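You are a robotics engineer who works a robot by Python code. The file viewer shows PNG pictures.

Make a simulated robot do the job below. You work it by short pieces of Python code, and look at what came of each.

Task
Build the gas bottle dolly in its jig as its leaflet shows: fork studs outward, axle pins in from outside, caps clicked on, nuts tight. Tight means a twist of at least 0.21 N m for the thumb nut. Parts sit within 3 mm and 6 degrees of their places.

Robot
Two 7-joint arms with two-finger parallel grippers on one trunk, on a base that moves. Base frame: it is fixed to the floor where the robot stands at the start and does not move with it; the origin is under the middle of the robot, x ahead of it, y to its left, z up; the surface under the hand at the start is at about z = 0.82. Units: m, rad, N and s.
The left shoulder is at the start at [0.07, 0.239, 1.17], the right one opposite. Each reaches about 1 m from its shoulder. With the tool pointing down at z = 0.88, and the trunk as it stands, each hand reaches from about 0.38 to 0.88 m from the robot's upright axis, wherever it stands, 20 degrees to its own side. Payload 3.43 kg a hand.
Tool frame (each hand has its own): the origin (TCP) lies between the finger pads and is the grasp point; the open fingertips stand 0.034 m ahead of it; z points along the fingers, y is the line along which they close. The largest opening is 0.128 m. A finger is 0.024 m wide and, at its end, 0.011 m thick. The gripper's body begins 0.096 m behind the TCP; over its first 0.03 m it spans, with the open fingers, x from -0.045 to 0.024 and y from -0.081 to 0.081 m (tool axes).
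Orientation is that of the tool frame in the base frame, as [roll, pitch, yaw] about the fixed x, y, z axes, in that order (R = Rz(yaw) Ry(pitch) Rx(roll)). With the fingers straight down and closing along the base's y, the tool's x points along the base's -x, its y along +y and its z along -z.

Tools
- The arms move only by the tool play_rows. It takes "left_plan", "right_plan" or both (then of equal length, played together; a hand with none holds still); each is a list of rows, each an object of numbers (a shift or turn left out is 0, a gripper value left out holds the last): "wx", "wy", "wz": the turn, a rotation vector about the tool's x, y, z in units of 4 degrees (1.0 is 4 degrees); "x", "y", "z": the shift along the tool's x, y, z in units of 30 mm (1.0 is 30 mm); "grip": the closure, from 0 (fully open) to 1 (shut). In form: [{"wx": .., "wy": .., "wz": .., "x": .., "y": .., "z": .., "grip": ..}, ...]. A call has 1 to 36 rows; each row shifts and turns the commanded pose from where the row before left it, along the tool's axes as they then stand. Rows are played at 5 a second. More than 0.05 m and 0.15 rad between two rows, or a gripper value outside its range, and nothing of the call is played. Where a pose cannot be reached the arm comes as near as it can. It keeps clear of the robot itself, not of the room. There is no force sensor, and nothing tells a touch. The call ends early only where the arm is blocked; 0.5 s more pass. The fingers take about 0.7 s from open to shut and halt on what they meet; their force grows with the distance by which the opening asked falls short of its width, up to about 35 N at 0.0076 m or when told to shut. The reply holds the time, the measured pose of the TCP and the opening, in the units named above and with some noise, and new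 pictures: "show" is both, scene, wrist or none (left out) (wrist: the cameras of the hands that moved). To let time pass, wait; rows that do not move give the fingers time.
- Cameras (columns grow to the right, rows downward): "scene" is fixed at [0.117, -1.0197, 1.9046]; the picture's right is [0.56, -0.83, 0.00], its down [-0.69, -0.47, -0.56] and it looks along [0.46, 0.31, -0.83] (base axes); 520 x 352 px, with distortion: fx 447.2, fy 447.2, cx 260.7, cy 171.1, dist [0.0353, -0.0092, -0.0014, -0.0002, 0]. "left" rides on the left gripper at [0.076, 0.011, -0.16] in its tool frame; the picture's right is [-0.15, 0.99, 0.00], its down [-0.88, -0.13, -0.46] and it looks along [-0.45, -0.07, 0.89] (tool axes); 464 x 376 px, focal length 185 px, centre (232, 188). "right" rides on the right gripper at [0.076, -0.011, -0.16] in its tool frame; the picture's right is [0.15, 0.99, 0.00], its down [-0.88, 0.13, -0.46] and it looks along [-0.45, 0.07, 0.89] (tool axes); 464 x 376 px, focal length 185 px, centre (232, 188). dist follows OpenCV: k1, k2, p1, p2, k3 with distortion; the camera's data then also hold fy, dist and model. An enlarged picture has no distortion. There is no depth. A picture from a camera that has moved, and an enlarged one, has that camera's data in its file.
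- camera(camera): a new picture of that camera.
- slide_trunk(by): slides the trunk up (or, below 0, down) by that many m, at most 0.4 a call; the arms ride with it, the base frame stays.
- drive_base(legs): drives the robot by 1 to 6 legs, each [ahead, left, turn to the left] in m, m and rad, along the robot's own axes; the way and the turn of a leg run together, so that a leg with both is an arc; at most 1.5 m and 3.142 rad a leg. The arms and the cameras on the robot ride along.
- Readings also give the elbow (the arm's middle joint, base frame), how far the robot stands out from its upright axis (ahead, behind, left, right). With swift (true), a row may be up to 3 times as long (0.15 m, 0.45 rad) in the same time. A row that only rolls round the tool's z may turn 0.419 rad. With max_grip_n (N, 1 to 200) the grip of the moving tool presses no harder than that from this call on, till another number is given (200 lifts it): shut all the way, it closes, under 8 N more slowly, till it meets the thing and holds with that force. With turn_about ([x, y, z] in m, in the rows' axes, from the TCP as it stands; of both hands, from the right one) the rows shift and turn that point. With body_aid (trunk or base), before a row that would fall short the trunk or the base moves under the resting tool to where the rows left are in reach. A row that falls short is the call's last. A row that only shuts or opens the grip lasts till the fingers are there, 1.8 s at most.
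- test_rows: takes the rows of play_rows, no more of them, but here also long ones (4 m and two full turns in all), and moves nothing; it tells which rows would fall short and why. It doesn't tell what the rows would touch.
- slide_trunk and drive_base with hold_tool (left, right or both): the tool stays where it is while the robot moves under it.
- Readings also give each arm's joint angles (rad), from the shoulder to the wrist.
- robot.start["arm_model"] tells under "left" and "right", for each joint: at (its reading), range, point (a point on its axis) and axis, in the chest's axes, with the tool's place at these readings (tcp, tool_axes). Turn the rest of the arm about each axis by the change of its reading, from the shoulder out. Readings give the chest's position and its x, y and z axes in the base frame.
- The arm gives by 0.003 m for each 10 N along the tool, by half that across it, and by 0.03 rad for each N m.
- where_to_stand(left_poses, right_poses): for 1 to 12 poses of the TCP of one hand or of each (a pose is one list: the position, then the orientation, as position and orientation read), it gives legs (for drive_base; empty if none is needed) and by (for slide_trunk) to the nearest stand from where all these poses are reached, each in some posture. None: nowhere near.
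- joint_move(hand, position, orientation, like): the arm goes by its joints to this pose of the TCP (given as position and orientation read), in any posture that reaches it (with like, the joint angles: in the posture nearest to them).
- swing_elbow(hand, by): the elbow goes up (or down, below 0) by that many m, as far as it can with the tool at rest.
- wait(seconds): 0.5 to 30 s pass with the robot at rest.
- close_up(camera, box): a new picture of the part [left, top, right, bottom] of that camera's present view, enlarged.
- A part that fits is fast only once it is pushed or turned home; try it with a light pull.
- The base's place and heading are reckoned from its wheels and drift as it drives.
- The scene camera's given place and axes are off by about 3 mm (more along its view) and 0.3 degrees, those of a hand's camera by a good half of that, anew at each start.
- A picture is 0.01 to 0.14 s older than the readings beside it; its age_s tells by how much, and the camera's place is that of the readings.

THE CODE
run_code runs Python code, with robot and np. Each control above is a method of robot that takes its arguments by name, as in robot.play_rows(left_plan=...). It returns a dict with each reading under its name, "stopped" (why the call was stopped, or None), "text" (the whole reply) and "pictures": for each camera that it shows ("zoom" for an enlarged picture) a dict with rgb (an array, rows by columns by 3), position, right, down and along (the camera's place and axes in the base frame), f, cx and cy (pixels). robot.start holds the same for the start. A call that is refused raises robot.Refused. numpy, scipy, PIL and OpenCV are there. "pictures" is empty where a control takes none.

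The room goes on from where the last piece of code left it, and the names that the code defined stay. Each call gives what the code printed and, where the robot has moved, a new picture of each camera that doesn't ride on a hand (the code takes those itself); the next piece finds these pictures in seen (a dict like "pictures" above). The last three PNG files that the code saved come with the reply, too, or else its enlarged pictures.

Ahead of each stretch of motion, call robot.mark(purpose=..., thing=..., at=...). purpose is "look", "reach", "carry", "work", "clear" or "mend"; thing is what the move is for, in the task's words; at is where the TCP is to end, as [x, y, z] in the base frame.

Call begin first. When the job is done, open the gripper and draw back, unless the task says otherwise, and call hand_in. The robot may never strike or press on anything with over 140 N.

Request:
begin()

```text
The code runs in /workdir/runs/start0.
clock: 0.0
left_position: [0.5925, -0.0737, 1.1501]
left_orientation: [3.14, 0.0, 3.14]
left_opening: 0.1282
left_joint angles: [1.859, 0.07, -1.389, 1.342, -1.33, 1.824, -1.813]
left_elbow: [0.4831, 0.2382, 1.2979]
right_position: [0.4222, -0.4453, 1.0862]
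right_orientation: [3.14, -0.003, 3.141]
right_opening: 0.1279
right_joint angles: [-0.138, 2.053, 0.253, 2.143, -1.117, 1.393, -2.513]
right_elbow: [0.131, -0.6144, 1.3682]
trunk travel left (down, up): [-0.65, 0.29]
robot x, y, heading: [-0.0007, -0.0022, 0.003]
stands out: [0.64, 0.299, 0.309, 0.706]
chest position: [0.0051, -0.0017, 1.1698]
chest axes: [[1.0, 0.0, -0.0035], [0.0, 1.0, 0.002], [0.0035, -0.002, 1.0]]
at 0 s; pictures: scene
```

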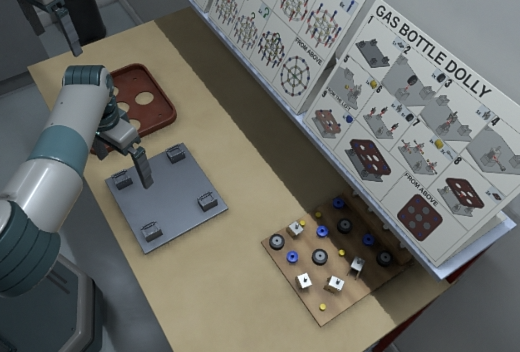

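```python
import json
from PIL import Image
print(robot.start.keys())
print({k:(v if k!='pictures' else None) for k,v in robot.start.items() if k not in ('text',)})
def save(p,name):
    Image.fromarray(p['rgb']).save(name)
r=robot.close_up(camera='scene',box=[300,0,520,150]);save(r['pictures']['zoom'],'a.png')
print(r['text'])
r=robot.close_up(camera='scene',box=[300,100,520,280]);save(r['pictures']['zoom'],'b.png')
r=robot.close_up(camera='scene',box=[250,180,430,330]);save(r['pictures']['zoom'],'c.png')
print(r['pictures']['zoom']['rgb'].shape)
```

```text
dict_keys(['stopped', 'text', 'clock', 'left_position', 'left_orientation', 'left_opening', 'left_joint angles', 'left_elbow', 'right_position', 'right_orientation', 'right_opening', 'right_joint angles', 'right_elbow', 'trunk travel left (down, up)', 'robot x, y, heading', 'stands out', 'chest position', 'chest axes', 'pictures', 'arm_model'])
{'stopped': None, 'clock': 0.0, 'left_position': [0.5925, -0.0737, 1.1501], 'left_orientation': [3.14, 0.0, 3.14], 'left_opening': 0.1282, 'left_joint angles': [1.859, 0.07, -1.389, 1.342, -1.33, 1.824, -1.813], 'left_elbow': [0.4831, 0.2382, 1.2979], 'right_position': [0.4222, -0.4453, 1.0862], 'right_orientation': [3.14, -0.003, 3.141], 'right_opening': 0.1279, 'right_joint angles': [-0.138, 2.053, 0.253, 2.143, -1.117, 1.393, -2.513], 'right_elbow': [0.131, -0.6144, 1.3682], 'trunk travel left (down, up)': [-0.65, 0.29], 'robot x, y, heading': [-0.0007, -0.0022, 0.003], 'stands out': [0.64, 0.299, 0.309, 0.706], 'chest position': [0.0051, -0.0017, 1.1698], 'chest axes': [[1.0, 0.0, -0.0035], [0.0, 1.0, 0.002], [0.0035, -0.002, 1.0]], 'pictures': None, 'arm_model': {'left': {'at': [1.85912, 0.06981, -1.38946, 1.34163, -1.33064, 1.82387, -1.81305], 'range': [[-1.15192, 2.96706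], [-0.40143, 2.56563], [-2.56563, 2.56563], [0.03491, 2.51327], [-2.86234, 2.86234], [-2.00713, 2.00713], [-3.00197, 3.00197]], 'point': [[0.0659, 0.1656, 0.0003], [0.0659, 0.2418, 0.0001], [0.1887, 0.2508, 0.037], [0.4756, 0.2399, 0.1293], [0.5307, 0.1483, 0.1644], [0.5835, -0.0667, 0.2227], [0.5838, -0.0668, 0.1677]], 'axis': [[0.0, -1.0, 0.002], [-0.2877, 0.0019, 0.9577], [-0.9554, -0.0704, -0.2868], [0.295, -0.1818, -0.938], [-0.2306, 0.9392, -0.2546], [0.9708, 0.2398, 0.0052], [-0.0061, 0.003, 1.0]], 'slides': [False, False, False, False, False, False, False], 'tcp': [0.585, -0.0674, -0.0133], 'tool_axes': [[-1.0, 0.0, -0.0061], [0.0001, 1.0, -0.003], [0.0061, -0.003, -1.0]]}, 'right': {'at': [-0.13753, 2.05251, 0.25307, 2.14414, -1.11736, 1.3926, -2.51415], 'range': [[-1.15192, 2.96706], [-0.40143, 2.56563], [-2.56563, 2.56563], [0.03491, 2.51327], [-2.86234, 2.86234], [-2.00713, 2.00713], [-3.00197, 3.00197]], 'point': [[0.0659, -0.1609, 0.0009], [0.0659, -0.2371, 0.0011], [0.0738, -0.3509, 0.0603], [0.1247, -0.6126, 0.2015], [0.2298, -0.5725, 0.1969], [0.4123, -0.4403, 0.1571], [0.4126, -0.4404, 0.1021]], 'axis': [[0.0, -1.0, 0.002], [-0.991, 0.0003, 0.1337], [0.0619, -0.8853, 0.4609], [-0.1334, 0.4503, 0.8828], [0.7974, 0.5778, -0.1742], [-0.5875, 0.8092, -0.0053], [0.0057, -0.0025, -1.0]], 'slides': [False, False, False, False, False, False, False], 'tcp': [0.4136, -0.4409, -0.0789], 'tool_axes': [[-1.0, -0.0005, -0.0057], [-0.0005, 1.0, -0.0025], [0.0057, -0.0025, -1.0]]}}}
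2.37 times; it has an f, cx and cy of its own
(353, 520, 3)
at 0 s; pictures: a.png, b.png, c.png
```

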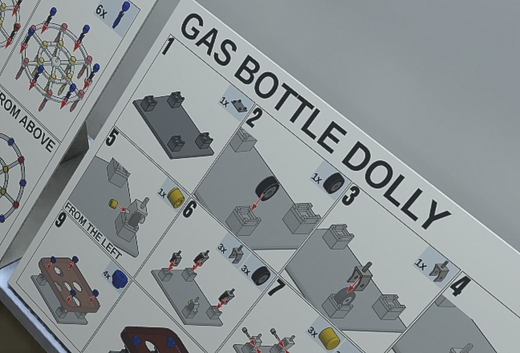

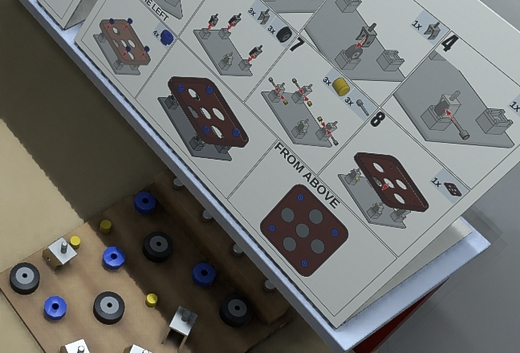

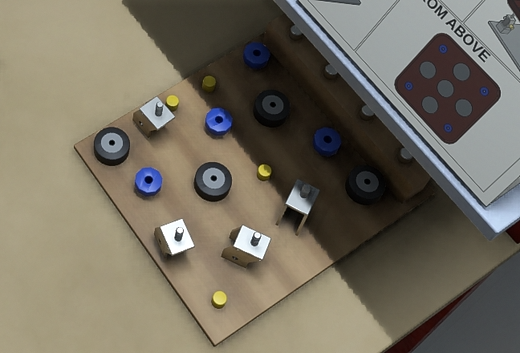

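```python
def zoom(cam,box,name=None,up=2):
    r=robot.close_up(camera=cam,box=box); p=r['pictures']['zoom']
    if name:
        im=Image.fromarray(p['rgb']); im=im.resize((im.width*up,im.height*up),Image.LANCZOS); im.save(name)
    return p
zoom('scene',[345,10,435,80],'a.png');zoom('scene',[375,40,465,110],'b.png');zoom('scene',[410,75,500,145],'c.png')
```

```text
at 0 s; pictures: a.png, b.png, c.png
```

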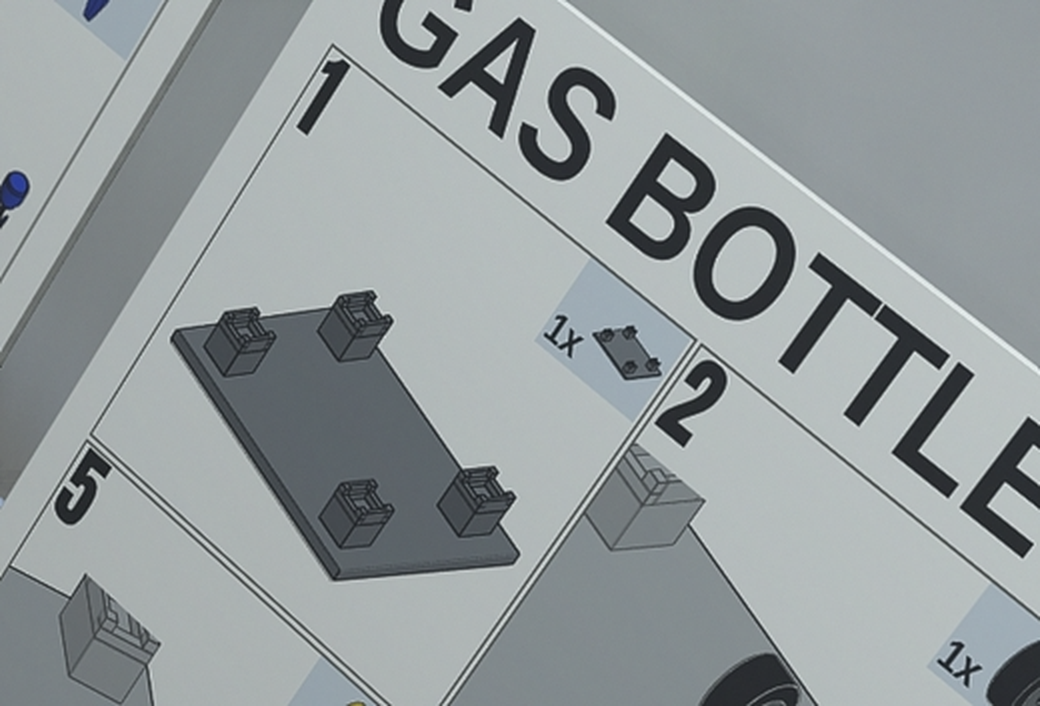

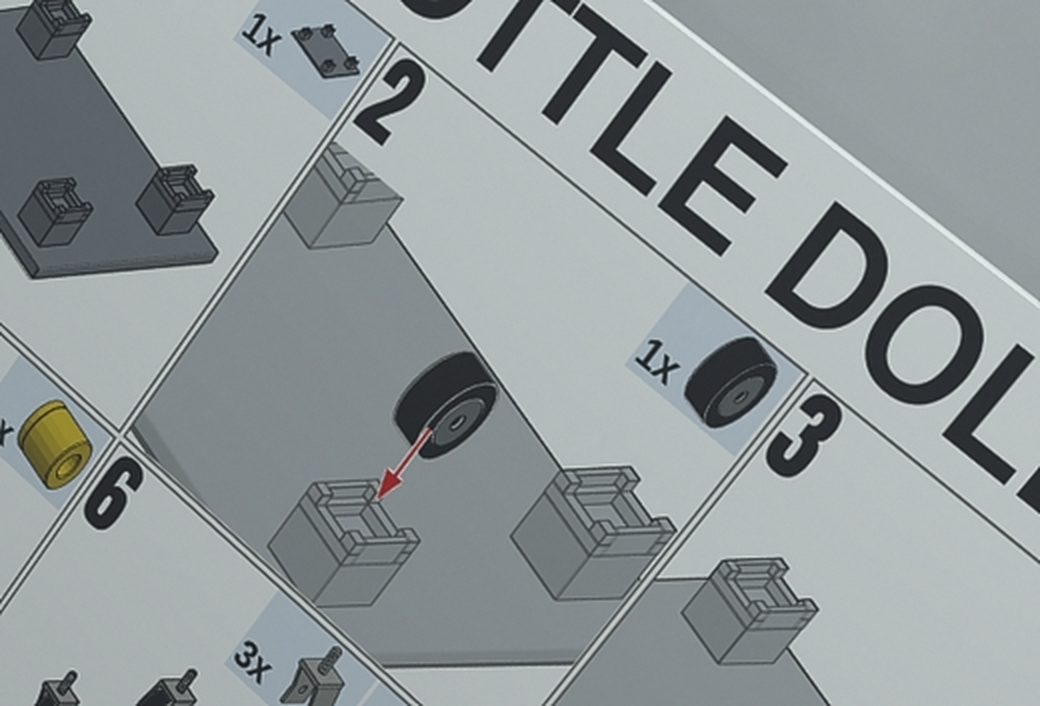

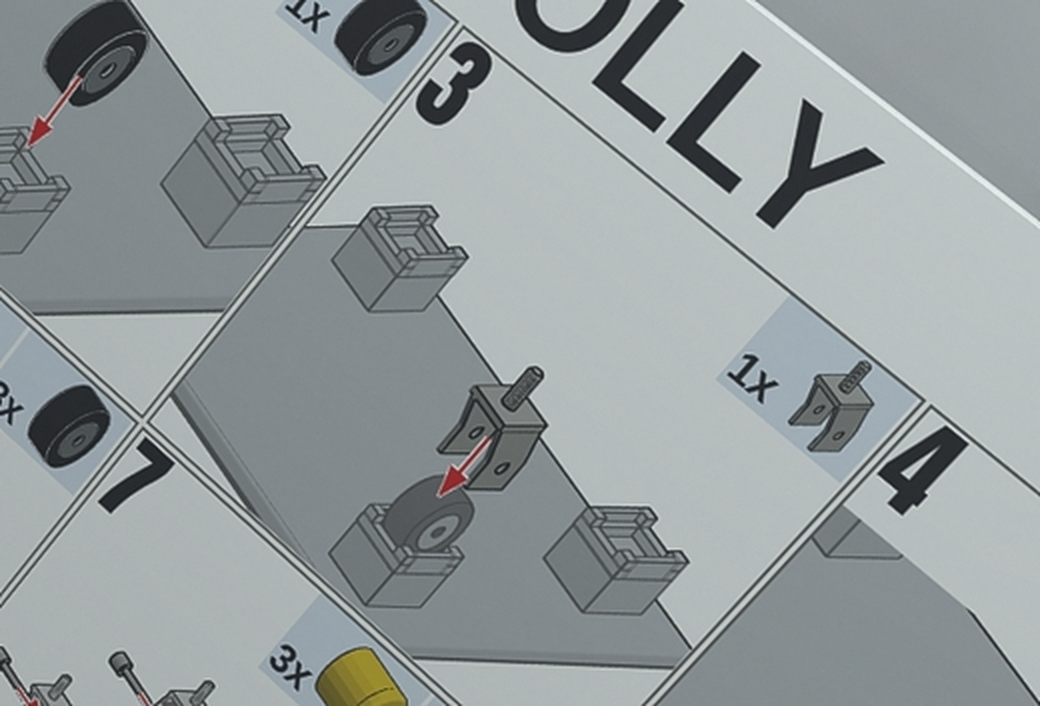

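```python
zoom('scene',[440,105,520,185],'a.png');zoom('scene',[315,50,405,120],'b.png');zoom('scene',[355,80,445,150],'c.png')
```

```text
at 0 s; pictures: a.png, b.png, c.png
```

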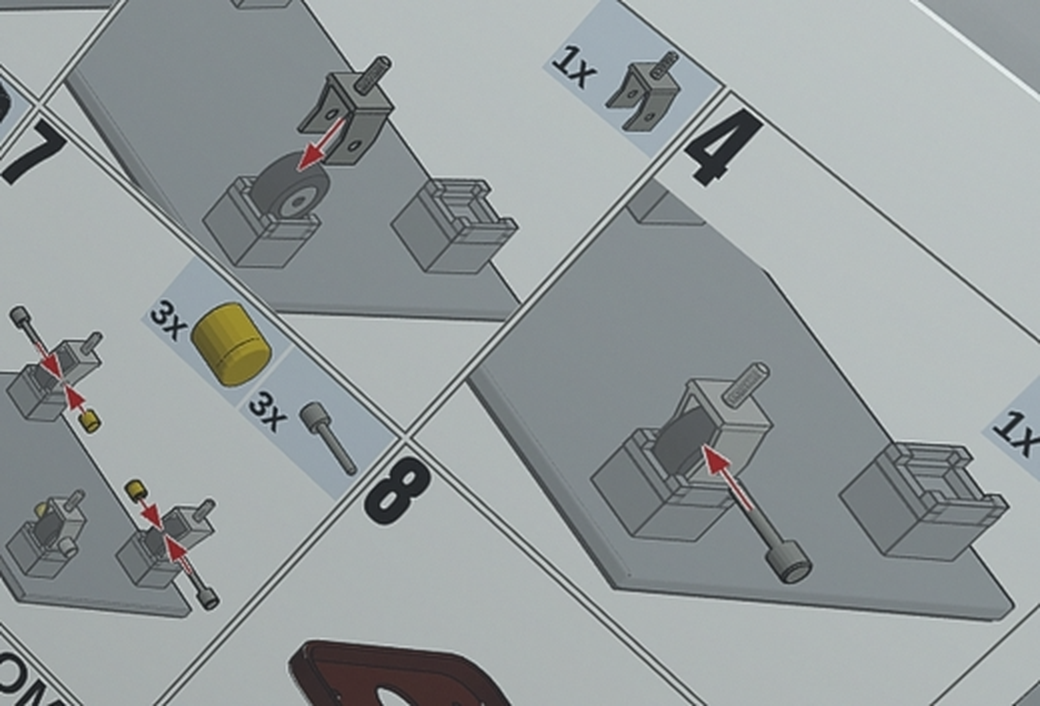

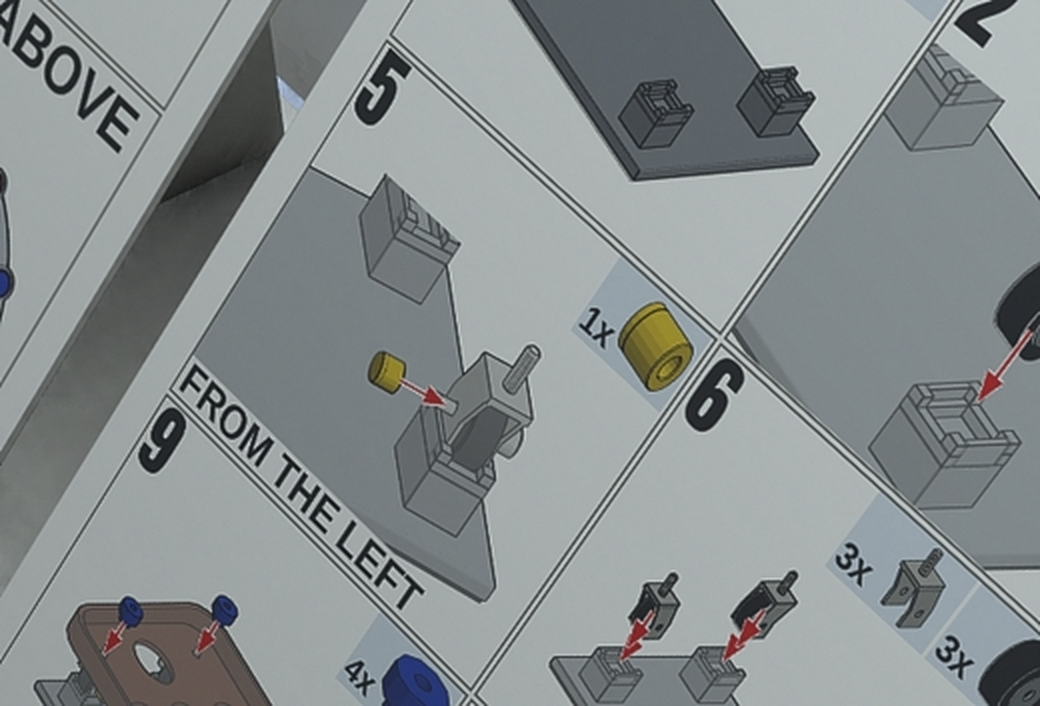

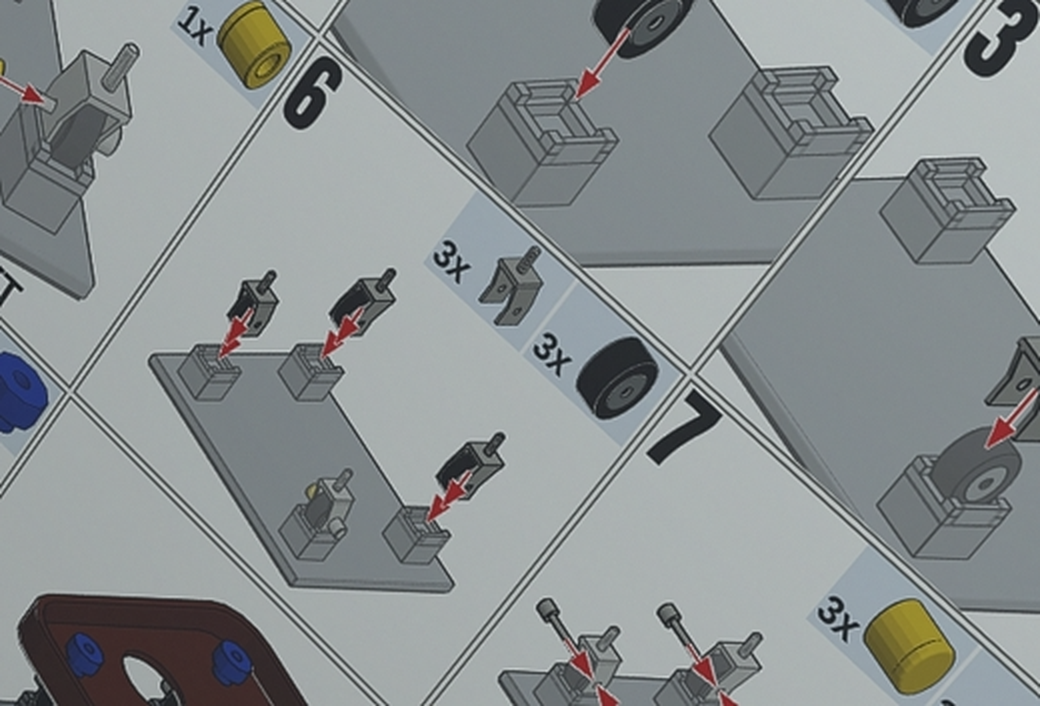

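```python
zoom('scene',[385,115,475,185],'a.png');zoom('scene',[420,155,510,225],'b.png');zoom('scene',[300,85,410,190],'c.png')
```

```text
at 0 s; pictures: a.png, b.png, c.png
```

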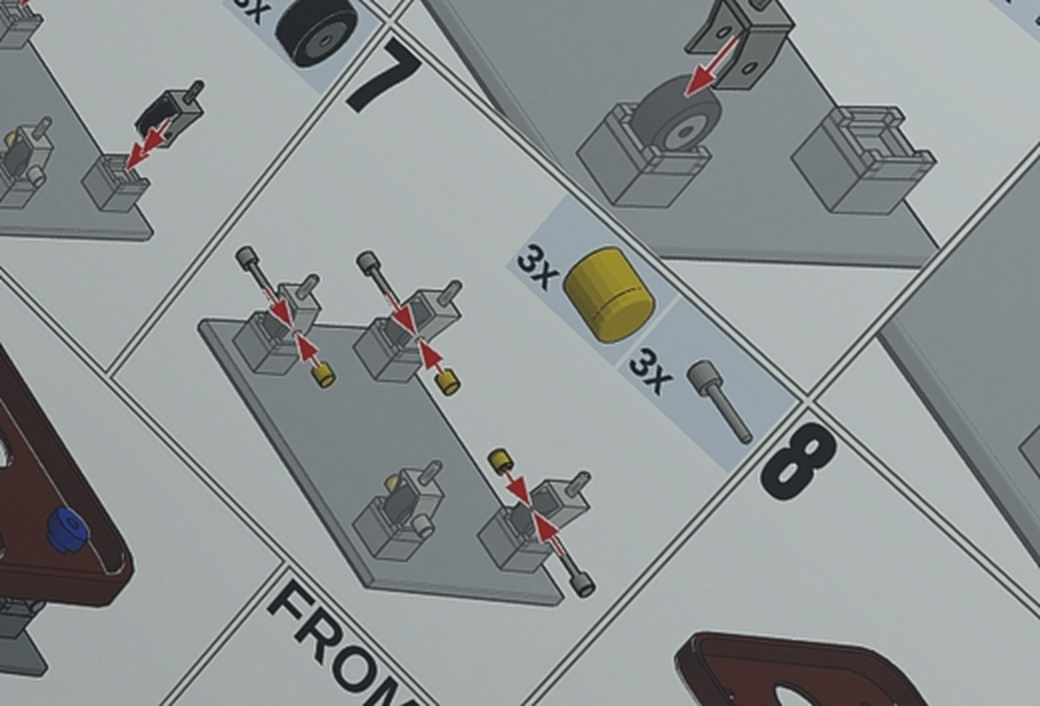

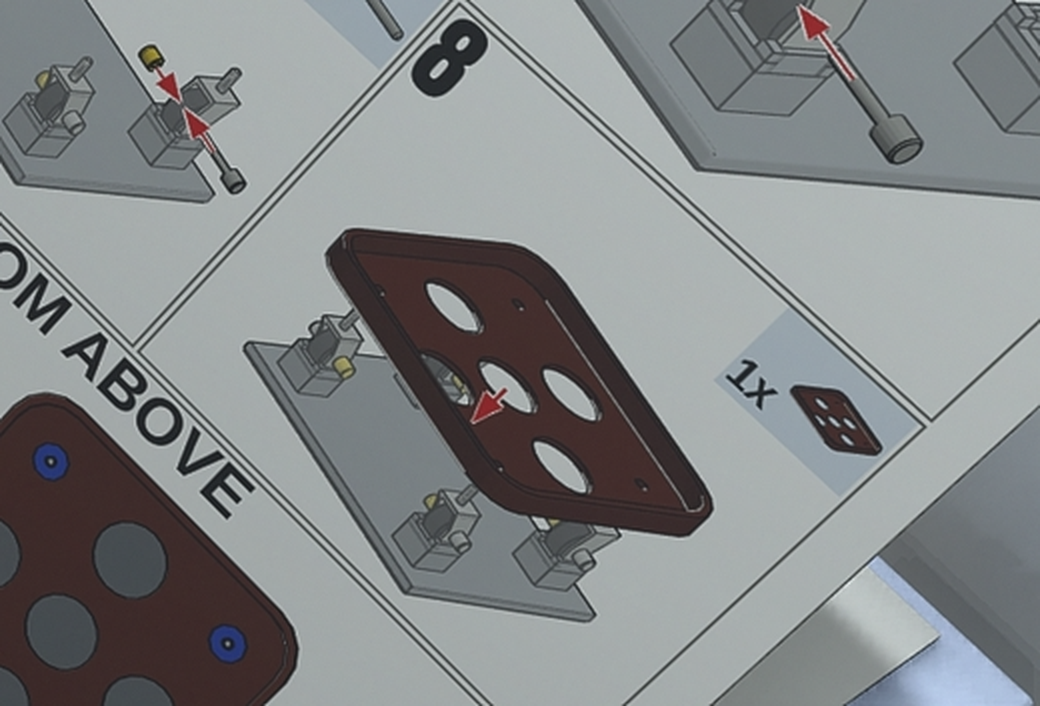

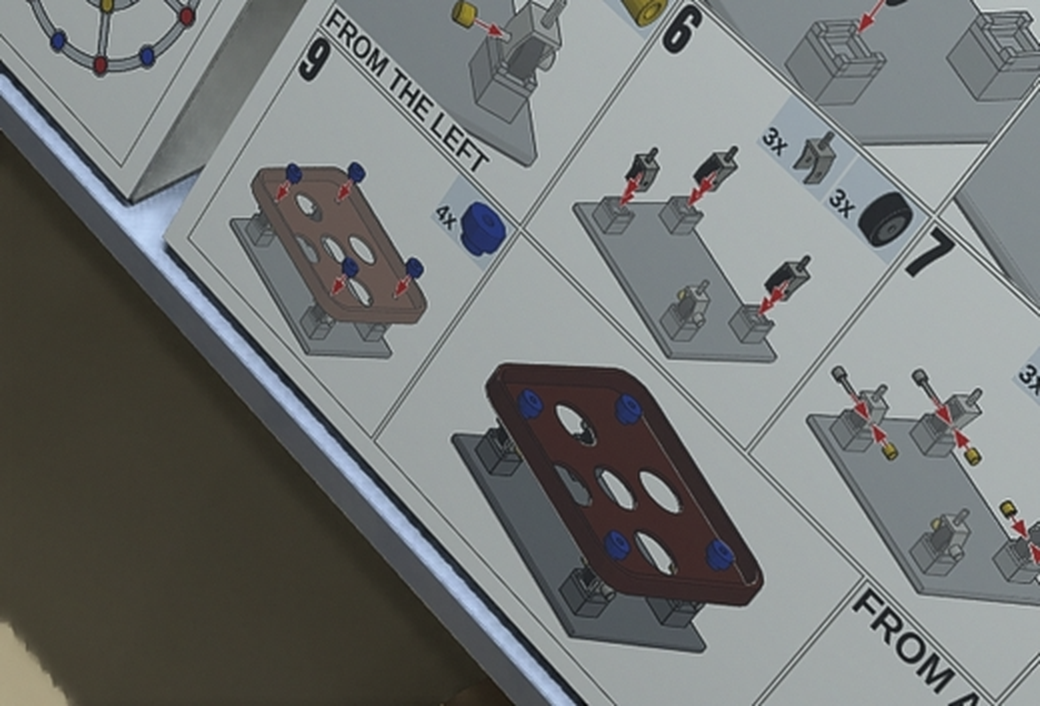

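```python
def cam(c,name=None,up=2):
    r=robot.camera(camera=c); p=r['pictures'][c]
    if name:
        im=Image.fromarray(p['rgb']); im=im.resize((im.width*up,im.height*up),Image.LANCZOS); im.save(name)
    return p
pJ=zoom('scene',[95,135,240,260],'a.png');pl=cam('left','b.png');pr=cam('right','c.png')
print({k:v for k,v in pl.items() if k!='rgb'})
print({k:v for k,v in pJ.items() if k!='rgb'})
print({k:v for k,v in robot.start['pictures']['scene'].items() if k!='rgb'})
```

```text
{'position': array([ 0.5171, -0.0616,  1.3116]), 'right': array([ 1.468e-01,  9.891e-01, -2.000e-04]), 'down': array([ 0.8813, -0.1308,  0.454 ]), 'along': array([ 0.4491, -0.0668, -0.891 ]), 'f': 185.1, 'cx': 232.0, 'cy': 188.0, 'age_s': 0.036}
{'position': array([ 0.117 , -1.0197,  1.9046]), 'right': array([ 0.561 , -0.8278,  0.    ]), 'down': array([-0.6863, -0.4652, -0.5591]), 'along': array([ 0.4628,  0.3137, -0.8291]), 'f': 1263.8, 'cx': 522.2, 'cy': 101.9, 'age_s': 0.025}
{'position': array([ 0.117 , -1.0197,  1.9046]), 'right': array([ 0.561 , -0.8278,  0.    ]), 'down': array([-0.6863, -0.4652, -0.5591]), 'along': array([ 0.4628,  0.3137, -0.8291]), 'f': 447.2, 'cx': 260.7, 'cy': 171.1, 'fy': 447.2, 'dist': array([ 0.0353, -0.0092, -0.0014, -0.0002,  0.    ]), 'model': 'radial', 'age_s': 0.025}
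at 0 s; pictures: a.png, b.png, c.png
```

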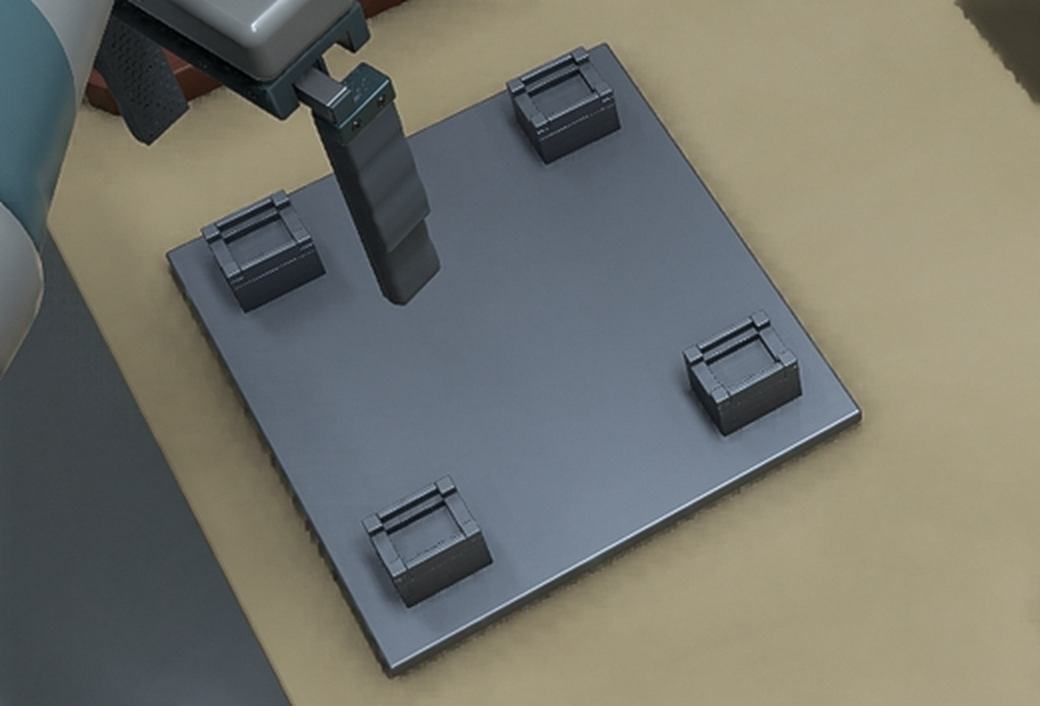

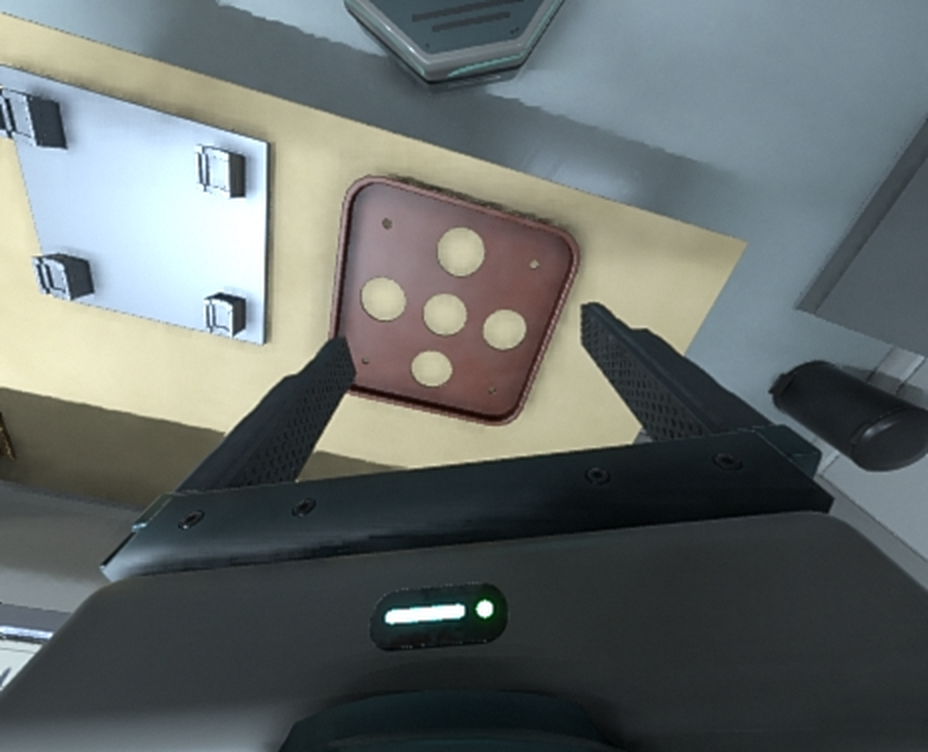

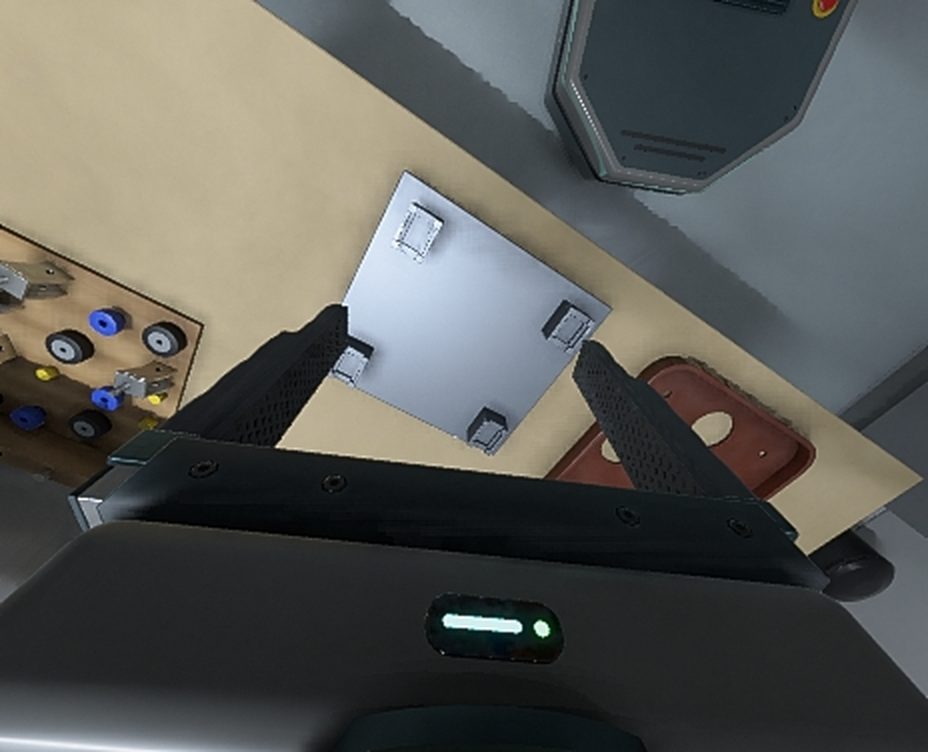

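```python
S1=zoom('scene',[255,215,340,272],'a.png');S2=zoom('scene',[285,255,370,313],'b.png');S3=zoom('scene',[330,190,425,275],'c.png')
```

```text
at 0 s; pictures: a.png, b.png, c.png
```

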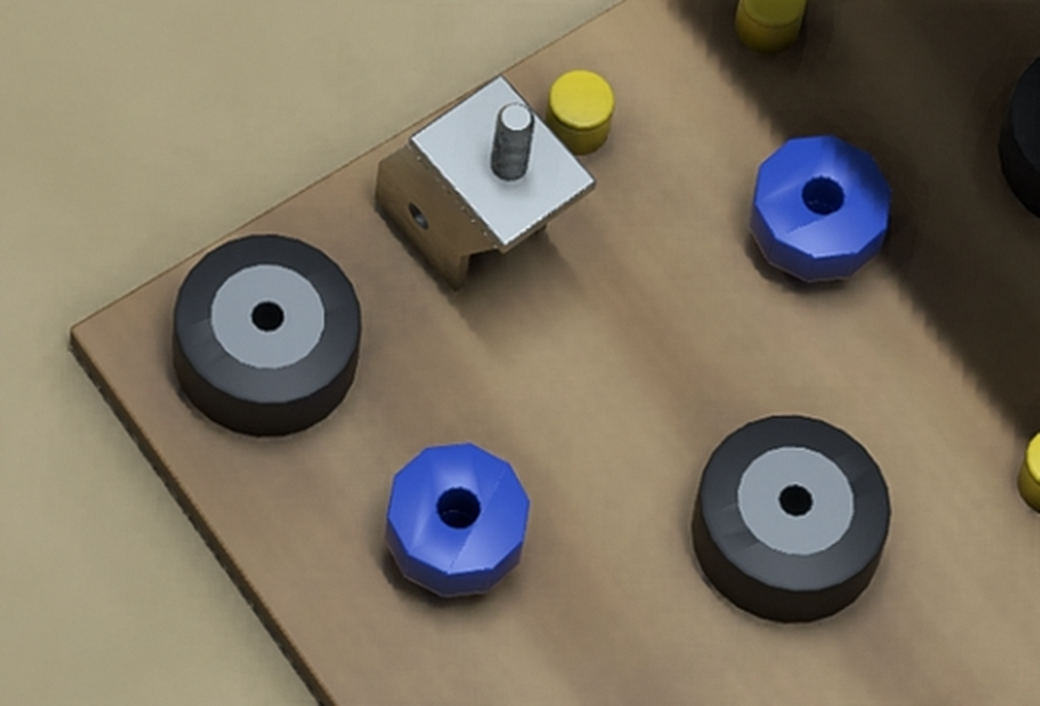

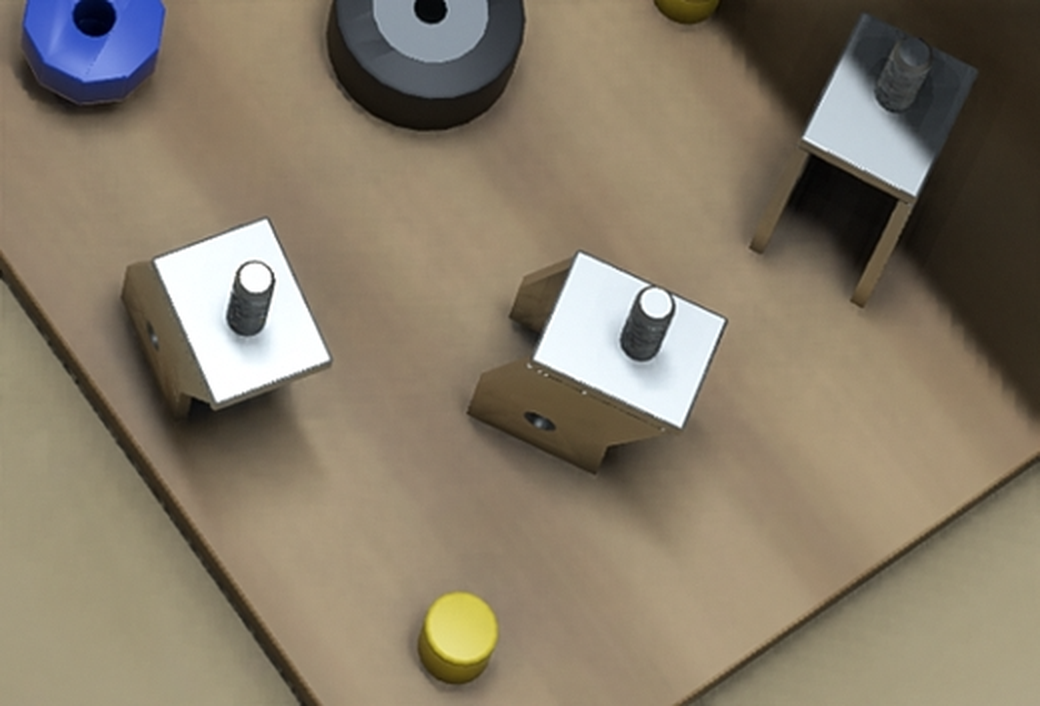

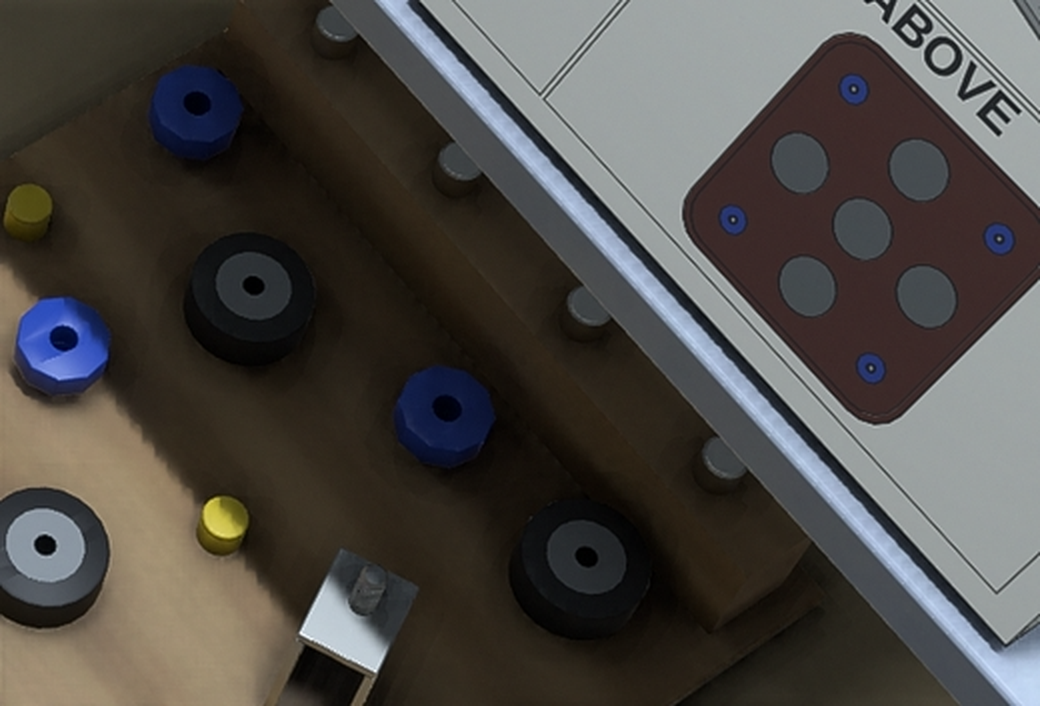

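```python
R1=zoom('right',[160,75,320,235],'a.png');R2=zoom('right',[0,100,120,260],'b.png');L1=zoom('left',[0,20,150,190],'c.png')
for p in (R1,R2,L1): print(p['rgb'].shape,p['f'],p['cx'],p['cy'])
```

```text
(376, 464, 3) 435.0 213.2 265.6
(376, 464, 3) 435.0 545.2 206.8
(376, 464, 3) 409.4 513.1 371.6
at 0 s; pictures: a.png, b.png, c.png
```

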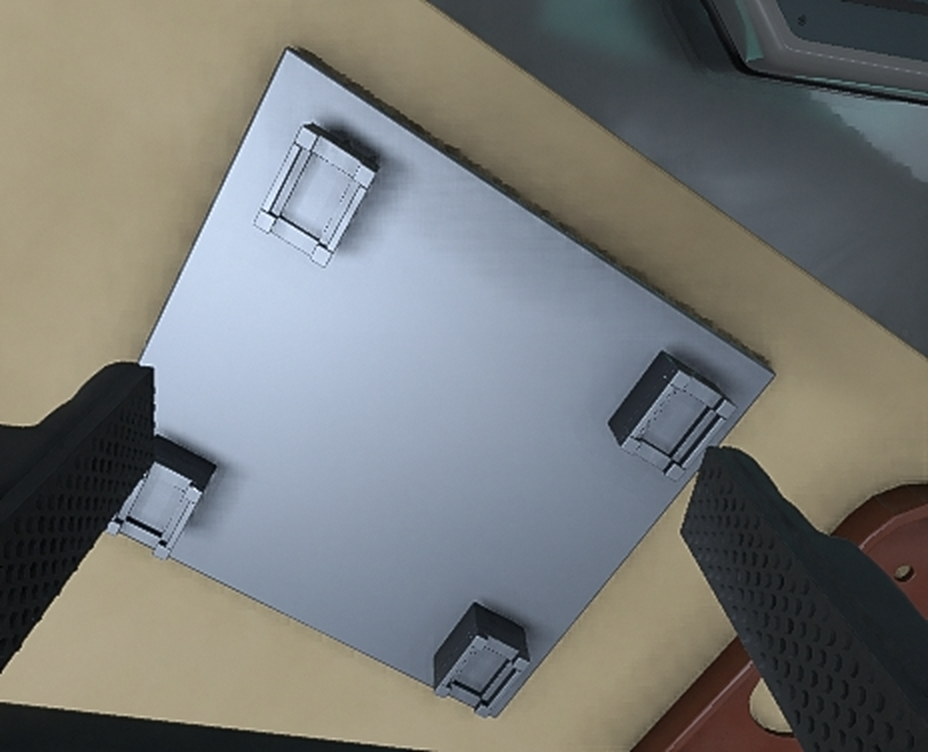

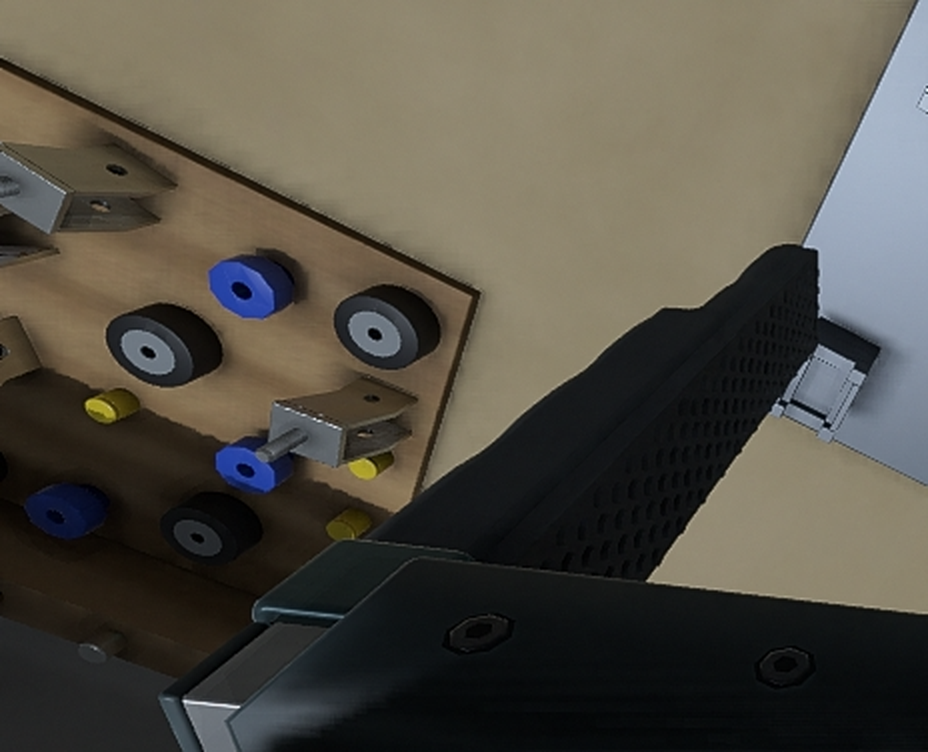

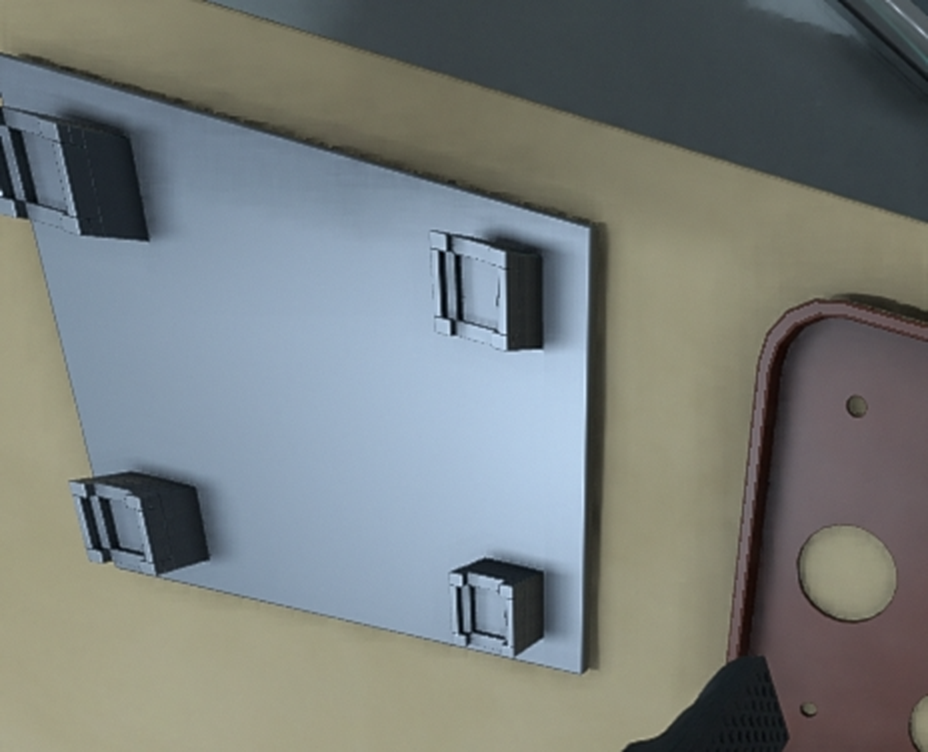

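```python
import cv2
from scipy.spatial.transform import Rotation as Rot
from scipy.optimize import least_squares
np.set_printoptions(precision=4,suppress=True,linewidth=160)
def ray(p,U,V,up=2):
    x=(U/up-p['cx'])/p['f']; y=(V/up-p['cy'])/p.get('fy',p['f'])
    if 'dist' in p:
        q=cv2.undistortPoints(np.array([[[x,y]]],float),np.eye(3),np.array(p['dist']))[0,0]; x,y=q
    d=np.array(p['along'])+x*np.array(p['right'])+y*np.array(p['down'])
    return np.array(p['position'],float),d/np.linalg.norm(d)
def onz(p,U,V,z,up=2):
    o,d=ray(p,U,V,up); return o+d*(z-o[2])/d[2]
def tri(*obs):
    A=np.zeros((3,3));b=np.zeros(3);rs=[ray(*o) for o in obs]
    for o,d in rs:
        M=np.eye(3)-np.outer(d,d);A+=M;b+=M@o
    X=np.linalg.solve(A,b)
    return X,np.array([np.linalg.norm(np.cross(X-o,d)) for o,d in rs])
def proj(p,X,up=2):
    X=np.atleast_2d(X)-np.array(p['position'])
    z=X@np.array(p['along']);x=X@np.array(p['right'])/z;y=X@np.array(p['down'])/z
    if 'dist' in p:
        k1,k2,p1,p2,k3=p['dist'];r2=x*x+y*y;c=1+k1*r2+k2*r2*r2
        x,y=x*c+2*p1*x*y+p2*(r2+2*x*x),y*c+p1*(r2+2*y*y)+2*p2*x*y
    return np.c_[x*p['f']+p['cx'],y*p['f']+p['cy']]*up
print('near right',tri((pJ,392,668),(R1,288,47)))
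print('near left',tri((pJ,166,254),(R1,775,374),(L1,590,226)))
print('far left',tri((pJ,605,43),(R1,496,716),(L1,582,672)))
print('wheel1',tri((S1,267,316),(R2,375,333)))
print('wheel2',tri((S1,795,500),(R2,149,352)))
print('wheel3',tri((S3,253,285),(R2,197,538)))
print('nut1',tri((S1,459,508),(R2,241,290)))
print('nut2',tri((S1,823,195),(R2,245,470)))
print('nut3',tri((S3,447,408),(R2,56,516)))
print('stud1',tri((S1,516,117),(R2,263,455)))
print('cap',tri((S3,225,517),(R2,98,409)))
print('pin2',tri((S3,459,160),(R2,93,653)))
print('tray corner',tri((S1,71,328),(R2,474,294)))
```

```text
near right (array([ 0.3372, -0.5141,  0.8382]), array([0.0005, 0.0005]))
near left (array([ 0.4414, -0.2686,  0.8353]), array([0.0023, 0.0022, 0.0006]))
far left (array([ 0.6671, -0.3651,  0.8357]), array([0.0015, 0.0017, 0.0006]))
wheel1 (array([ 0.5498, -0.7763,  0.8516]), array([0.0002, 0.0002]))
wheel2 (array([ 0.5766, -0.8886,  0.8508]), array([0., 0.]))
wheel3 (array([ 0.6894, -0.8994,  0.8516]), array([0.0001, 0.0001]))
nut1 (array([ 0.5354, -0.8326,  0.853 ]), array([0., 0.]))
nut2 (array([ 0.639 , -0.8592,  0.8532]), array([0.0002, 0.0002]))
nut3 (array([ 0.6849, -0.9693,  0.8522]), array([0.0003, 0.0003]))
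stud1 (array([ 0.5974, -0.8047,  0.8961]), array([0.0005, 0.0005]))
cap (array([ 0.6165, -0.9293,  0.8471]), array([0.0004, 0.0004]))
pin2 (array([ 0.7438, -0.9362,  0.8886]), array([0.0002, 0.0002]))
tray corner (array([ 0.5315, -0.7387,  0.8322]), array([0.0006, 0.0006]))
at 0 s; pictures: none, as the robot has not moved
```

```python
L2=zoom('left',[0,230,120,376],'a.png');S4=zoom('scene',[380,190,520,352],'b.png');S5=zoom('scene',[150,0,340,150],'c.png')
for U,V in [(27,67),(188,7),(174,350),(87,180),(385,335),(450,283)]:
    print(U,V,onz(robot.start['pictures']['scene'],U,V,0.826,1))
```

```text
27 67 [0.6259 0.2863 0.826 ]
188 7 [1.1902 0.0443 0.826 ]
174 350 [ 0.2005 -0.7243  0.826 ]
87 180 [ 0.4152 -0.2184  0.826 ]
385 335 [ 0.5008 -1.1082  0.826 ]
450 283 [ 0.7051 -1.1869  0.826 ]
at 0 s; pictures: a.png, b.png, c.png
```

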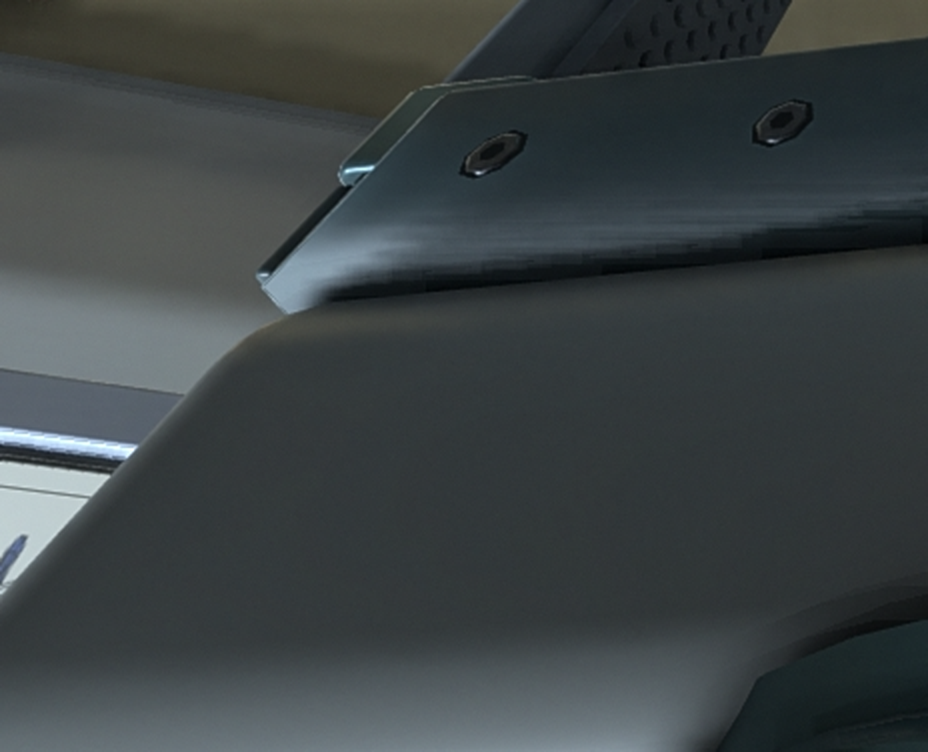

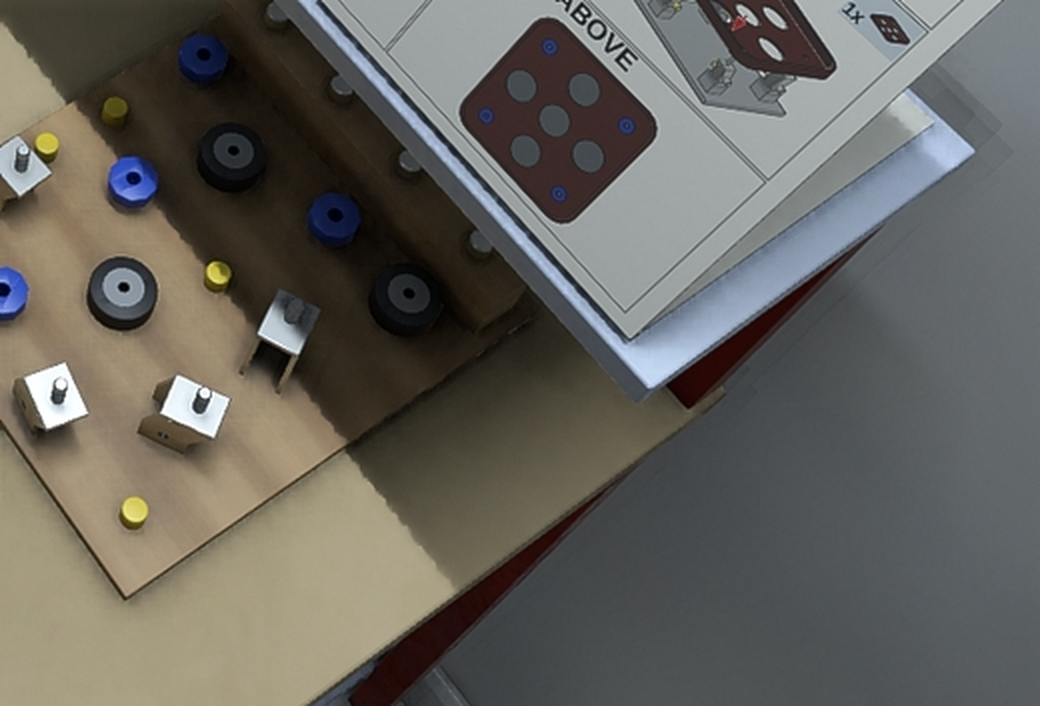

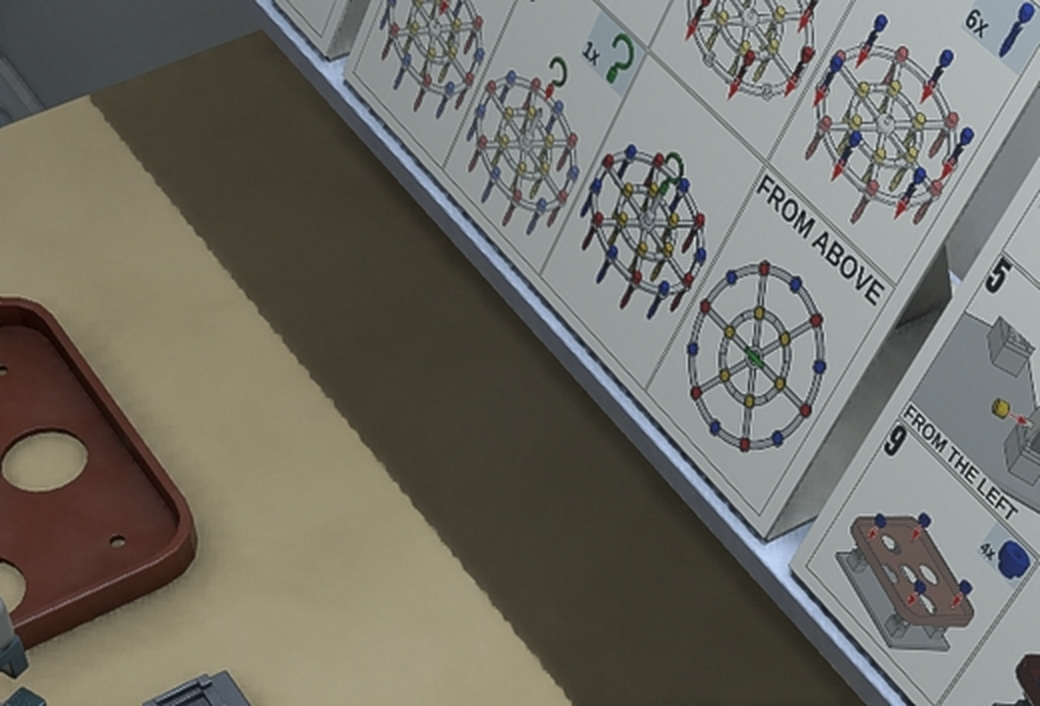

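```python
def plane(p,a,b):
    o,d1=ray(p,*a);_,d2=ray(p,*b);n=np.cross(d1,d2);n/=np.linalg.norm(n);return o,n
def hit(o,d,pl): return o+d*((pl[0]-o)@pl[1])/(d@pl[1])
# lower front edge of the shelf
plb=plane(S4,(272,0),(640,400))
for q in [(0,368),(183,394)]: print('bottom',hit(*ray(L2,*q),plb))
plt_=plane(S4,(298,0),(650,388))
for q in [(0,427),(137,445)]: print('top',hit(*ray(L2,*q),plt_))
TH=np.radians(-23.1)
eu=np.array([np.cos(TH),np.sin(TH),0]);ev=np.array([-np.sin(TH),np.cos(TH),0]);ez=np.array([0,0,1.])
def T(X): X=np.array(X);return np.array([X@eu,X@ev,X[2]])
S0=robot.start['pictures']['scene']
for U,V in [(27,67),(188,7),(174,350),(87,180),(385,335),(450,283)]:
    print(U,V,T(onz(S0,U,V,0.826,1)))
for q in [(0,368),(183,394)]: print('bottom',T(hit(*ray(L2,*q),plb)))
for X in [[ 0.3372, -0.5141,  0.8382],[ 0.4414, -0.2686,  0.8353],[ 0.6671, -0.3651,  0.8357],[ 0.5498, -0.7763,  0.8516],[ 0.7438, -0.9362,  0.8886],[ 0.6894, -0.8994,  0.8516]]: print(T(X))
```

```text
bottom [ 0.7868 -0.5261  1.1065]
bottom [ 0.809  -0.4703  1.1073]
top [ 0.7988 -0.5185  1.1202]
top [ 0.8155 -0.4789  1.1202]
27 67 [0.4634 0.5089 0.826 ]
188 7 [1.0774 0.5077 0.826 ]
174 350 [ 0.4686 -0.5875  0.826 ]
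87 180 [ 0.4676 -0.038   0.826 ]
385 335 [ 0.8954 -0.8228  0.826 ]
450 283 [ 1.1142 -0.8151  0.826 ]
bottom [ 0.9301 -0.1752  1.1065]
bottom [ 0.9287 -0.1152  1.1073]
[ 0.5119 -0.3406  0.8382]
[ 0.5114 -0.0739  0.8353]
[ 0.7569 -0.0741  0.8357]
[ 0.8103 -0.4984  0.8516]
[ 1.0515 -0.5693  0.8886]
[ 0.987  -0.5568  0.8516]
at 0 s; pictures: none, as the robot has not moved
```

```python
N1=zoom('scene',[125,212,178,250],'a.png');N2=zoom('right',[190,95,230,135],'b.png');N3=zoom('left',[90,65,130,105],'c.png')
for p in (N1,N2,N3): print(p['rgb'].shape,p['f'],p['cx'],p['cy'])
```

```text
(353, 520, 3) 4154.8 1271.5 -379.3
(376, 464, 3) 1740.0 438.8 874.2
(376, 464, 3) 1740.0 1378.8 1156.2
at 0 s; pictures: a.png, b.png, c.png
```

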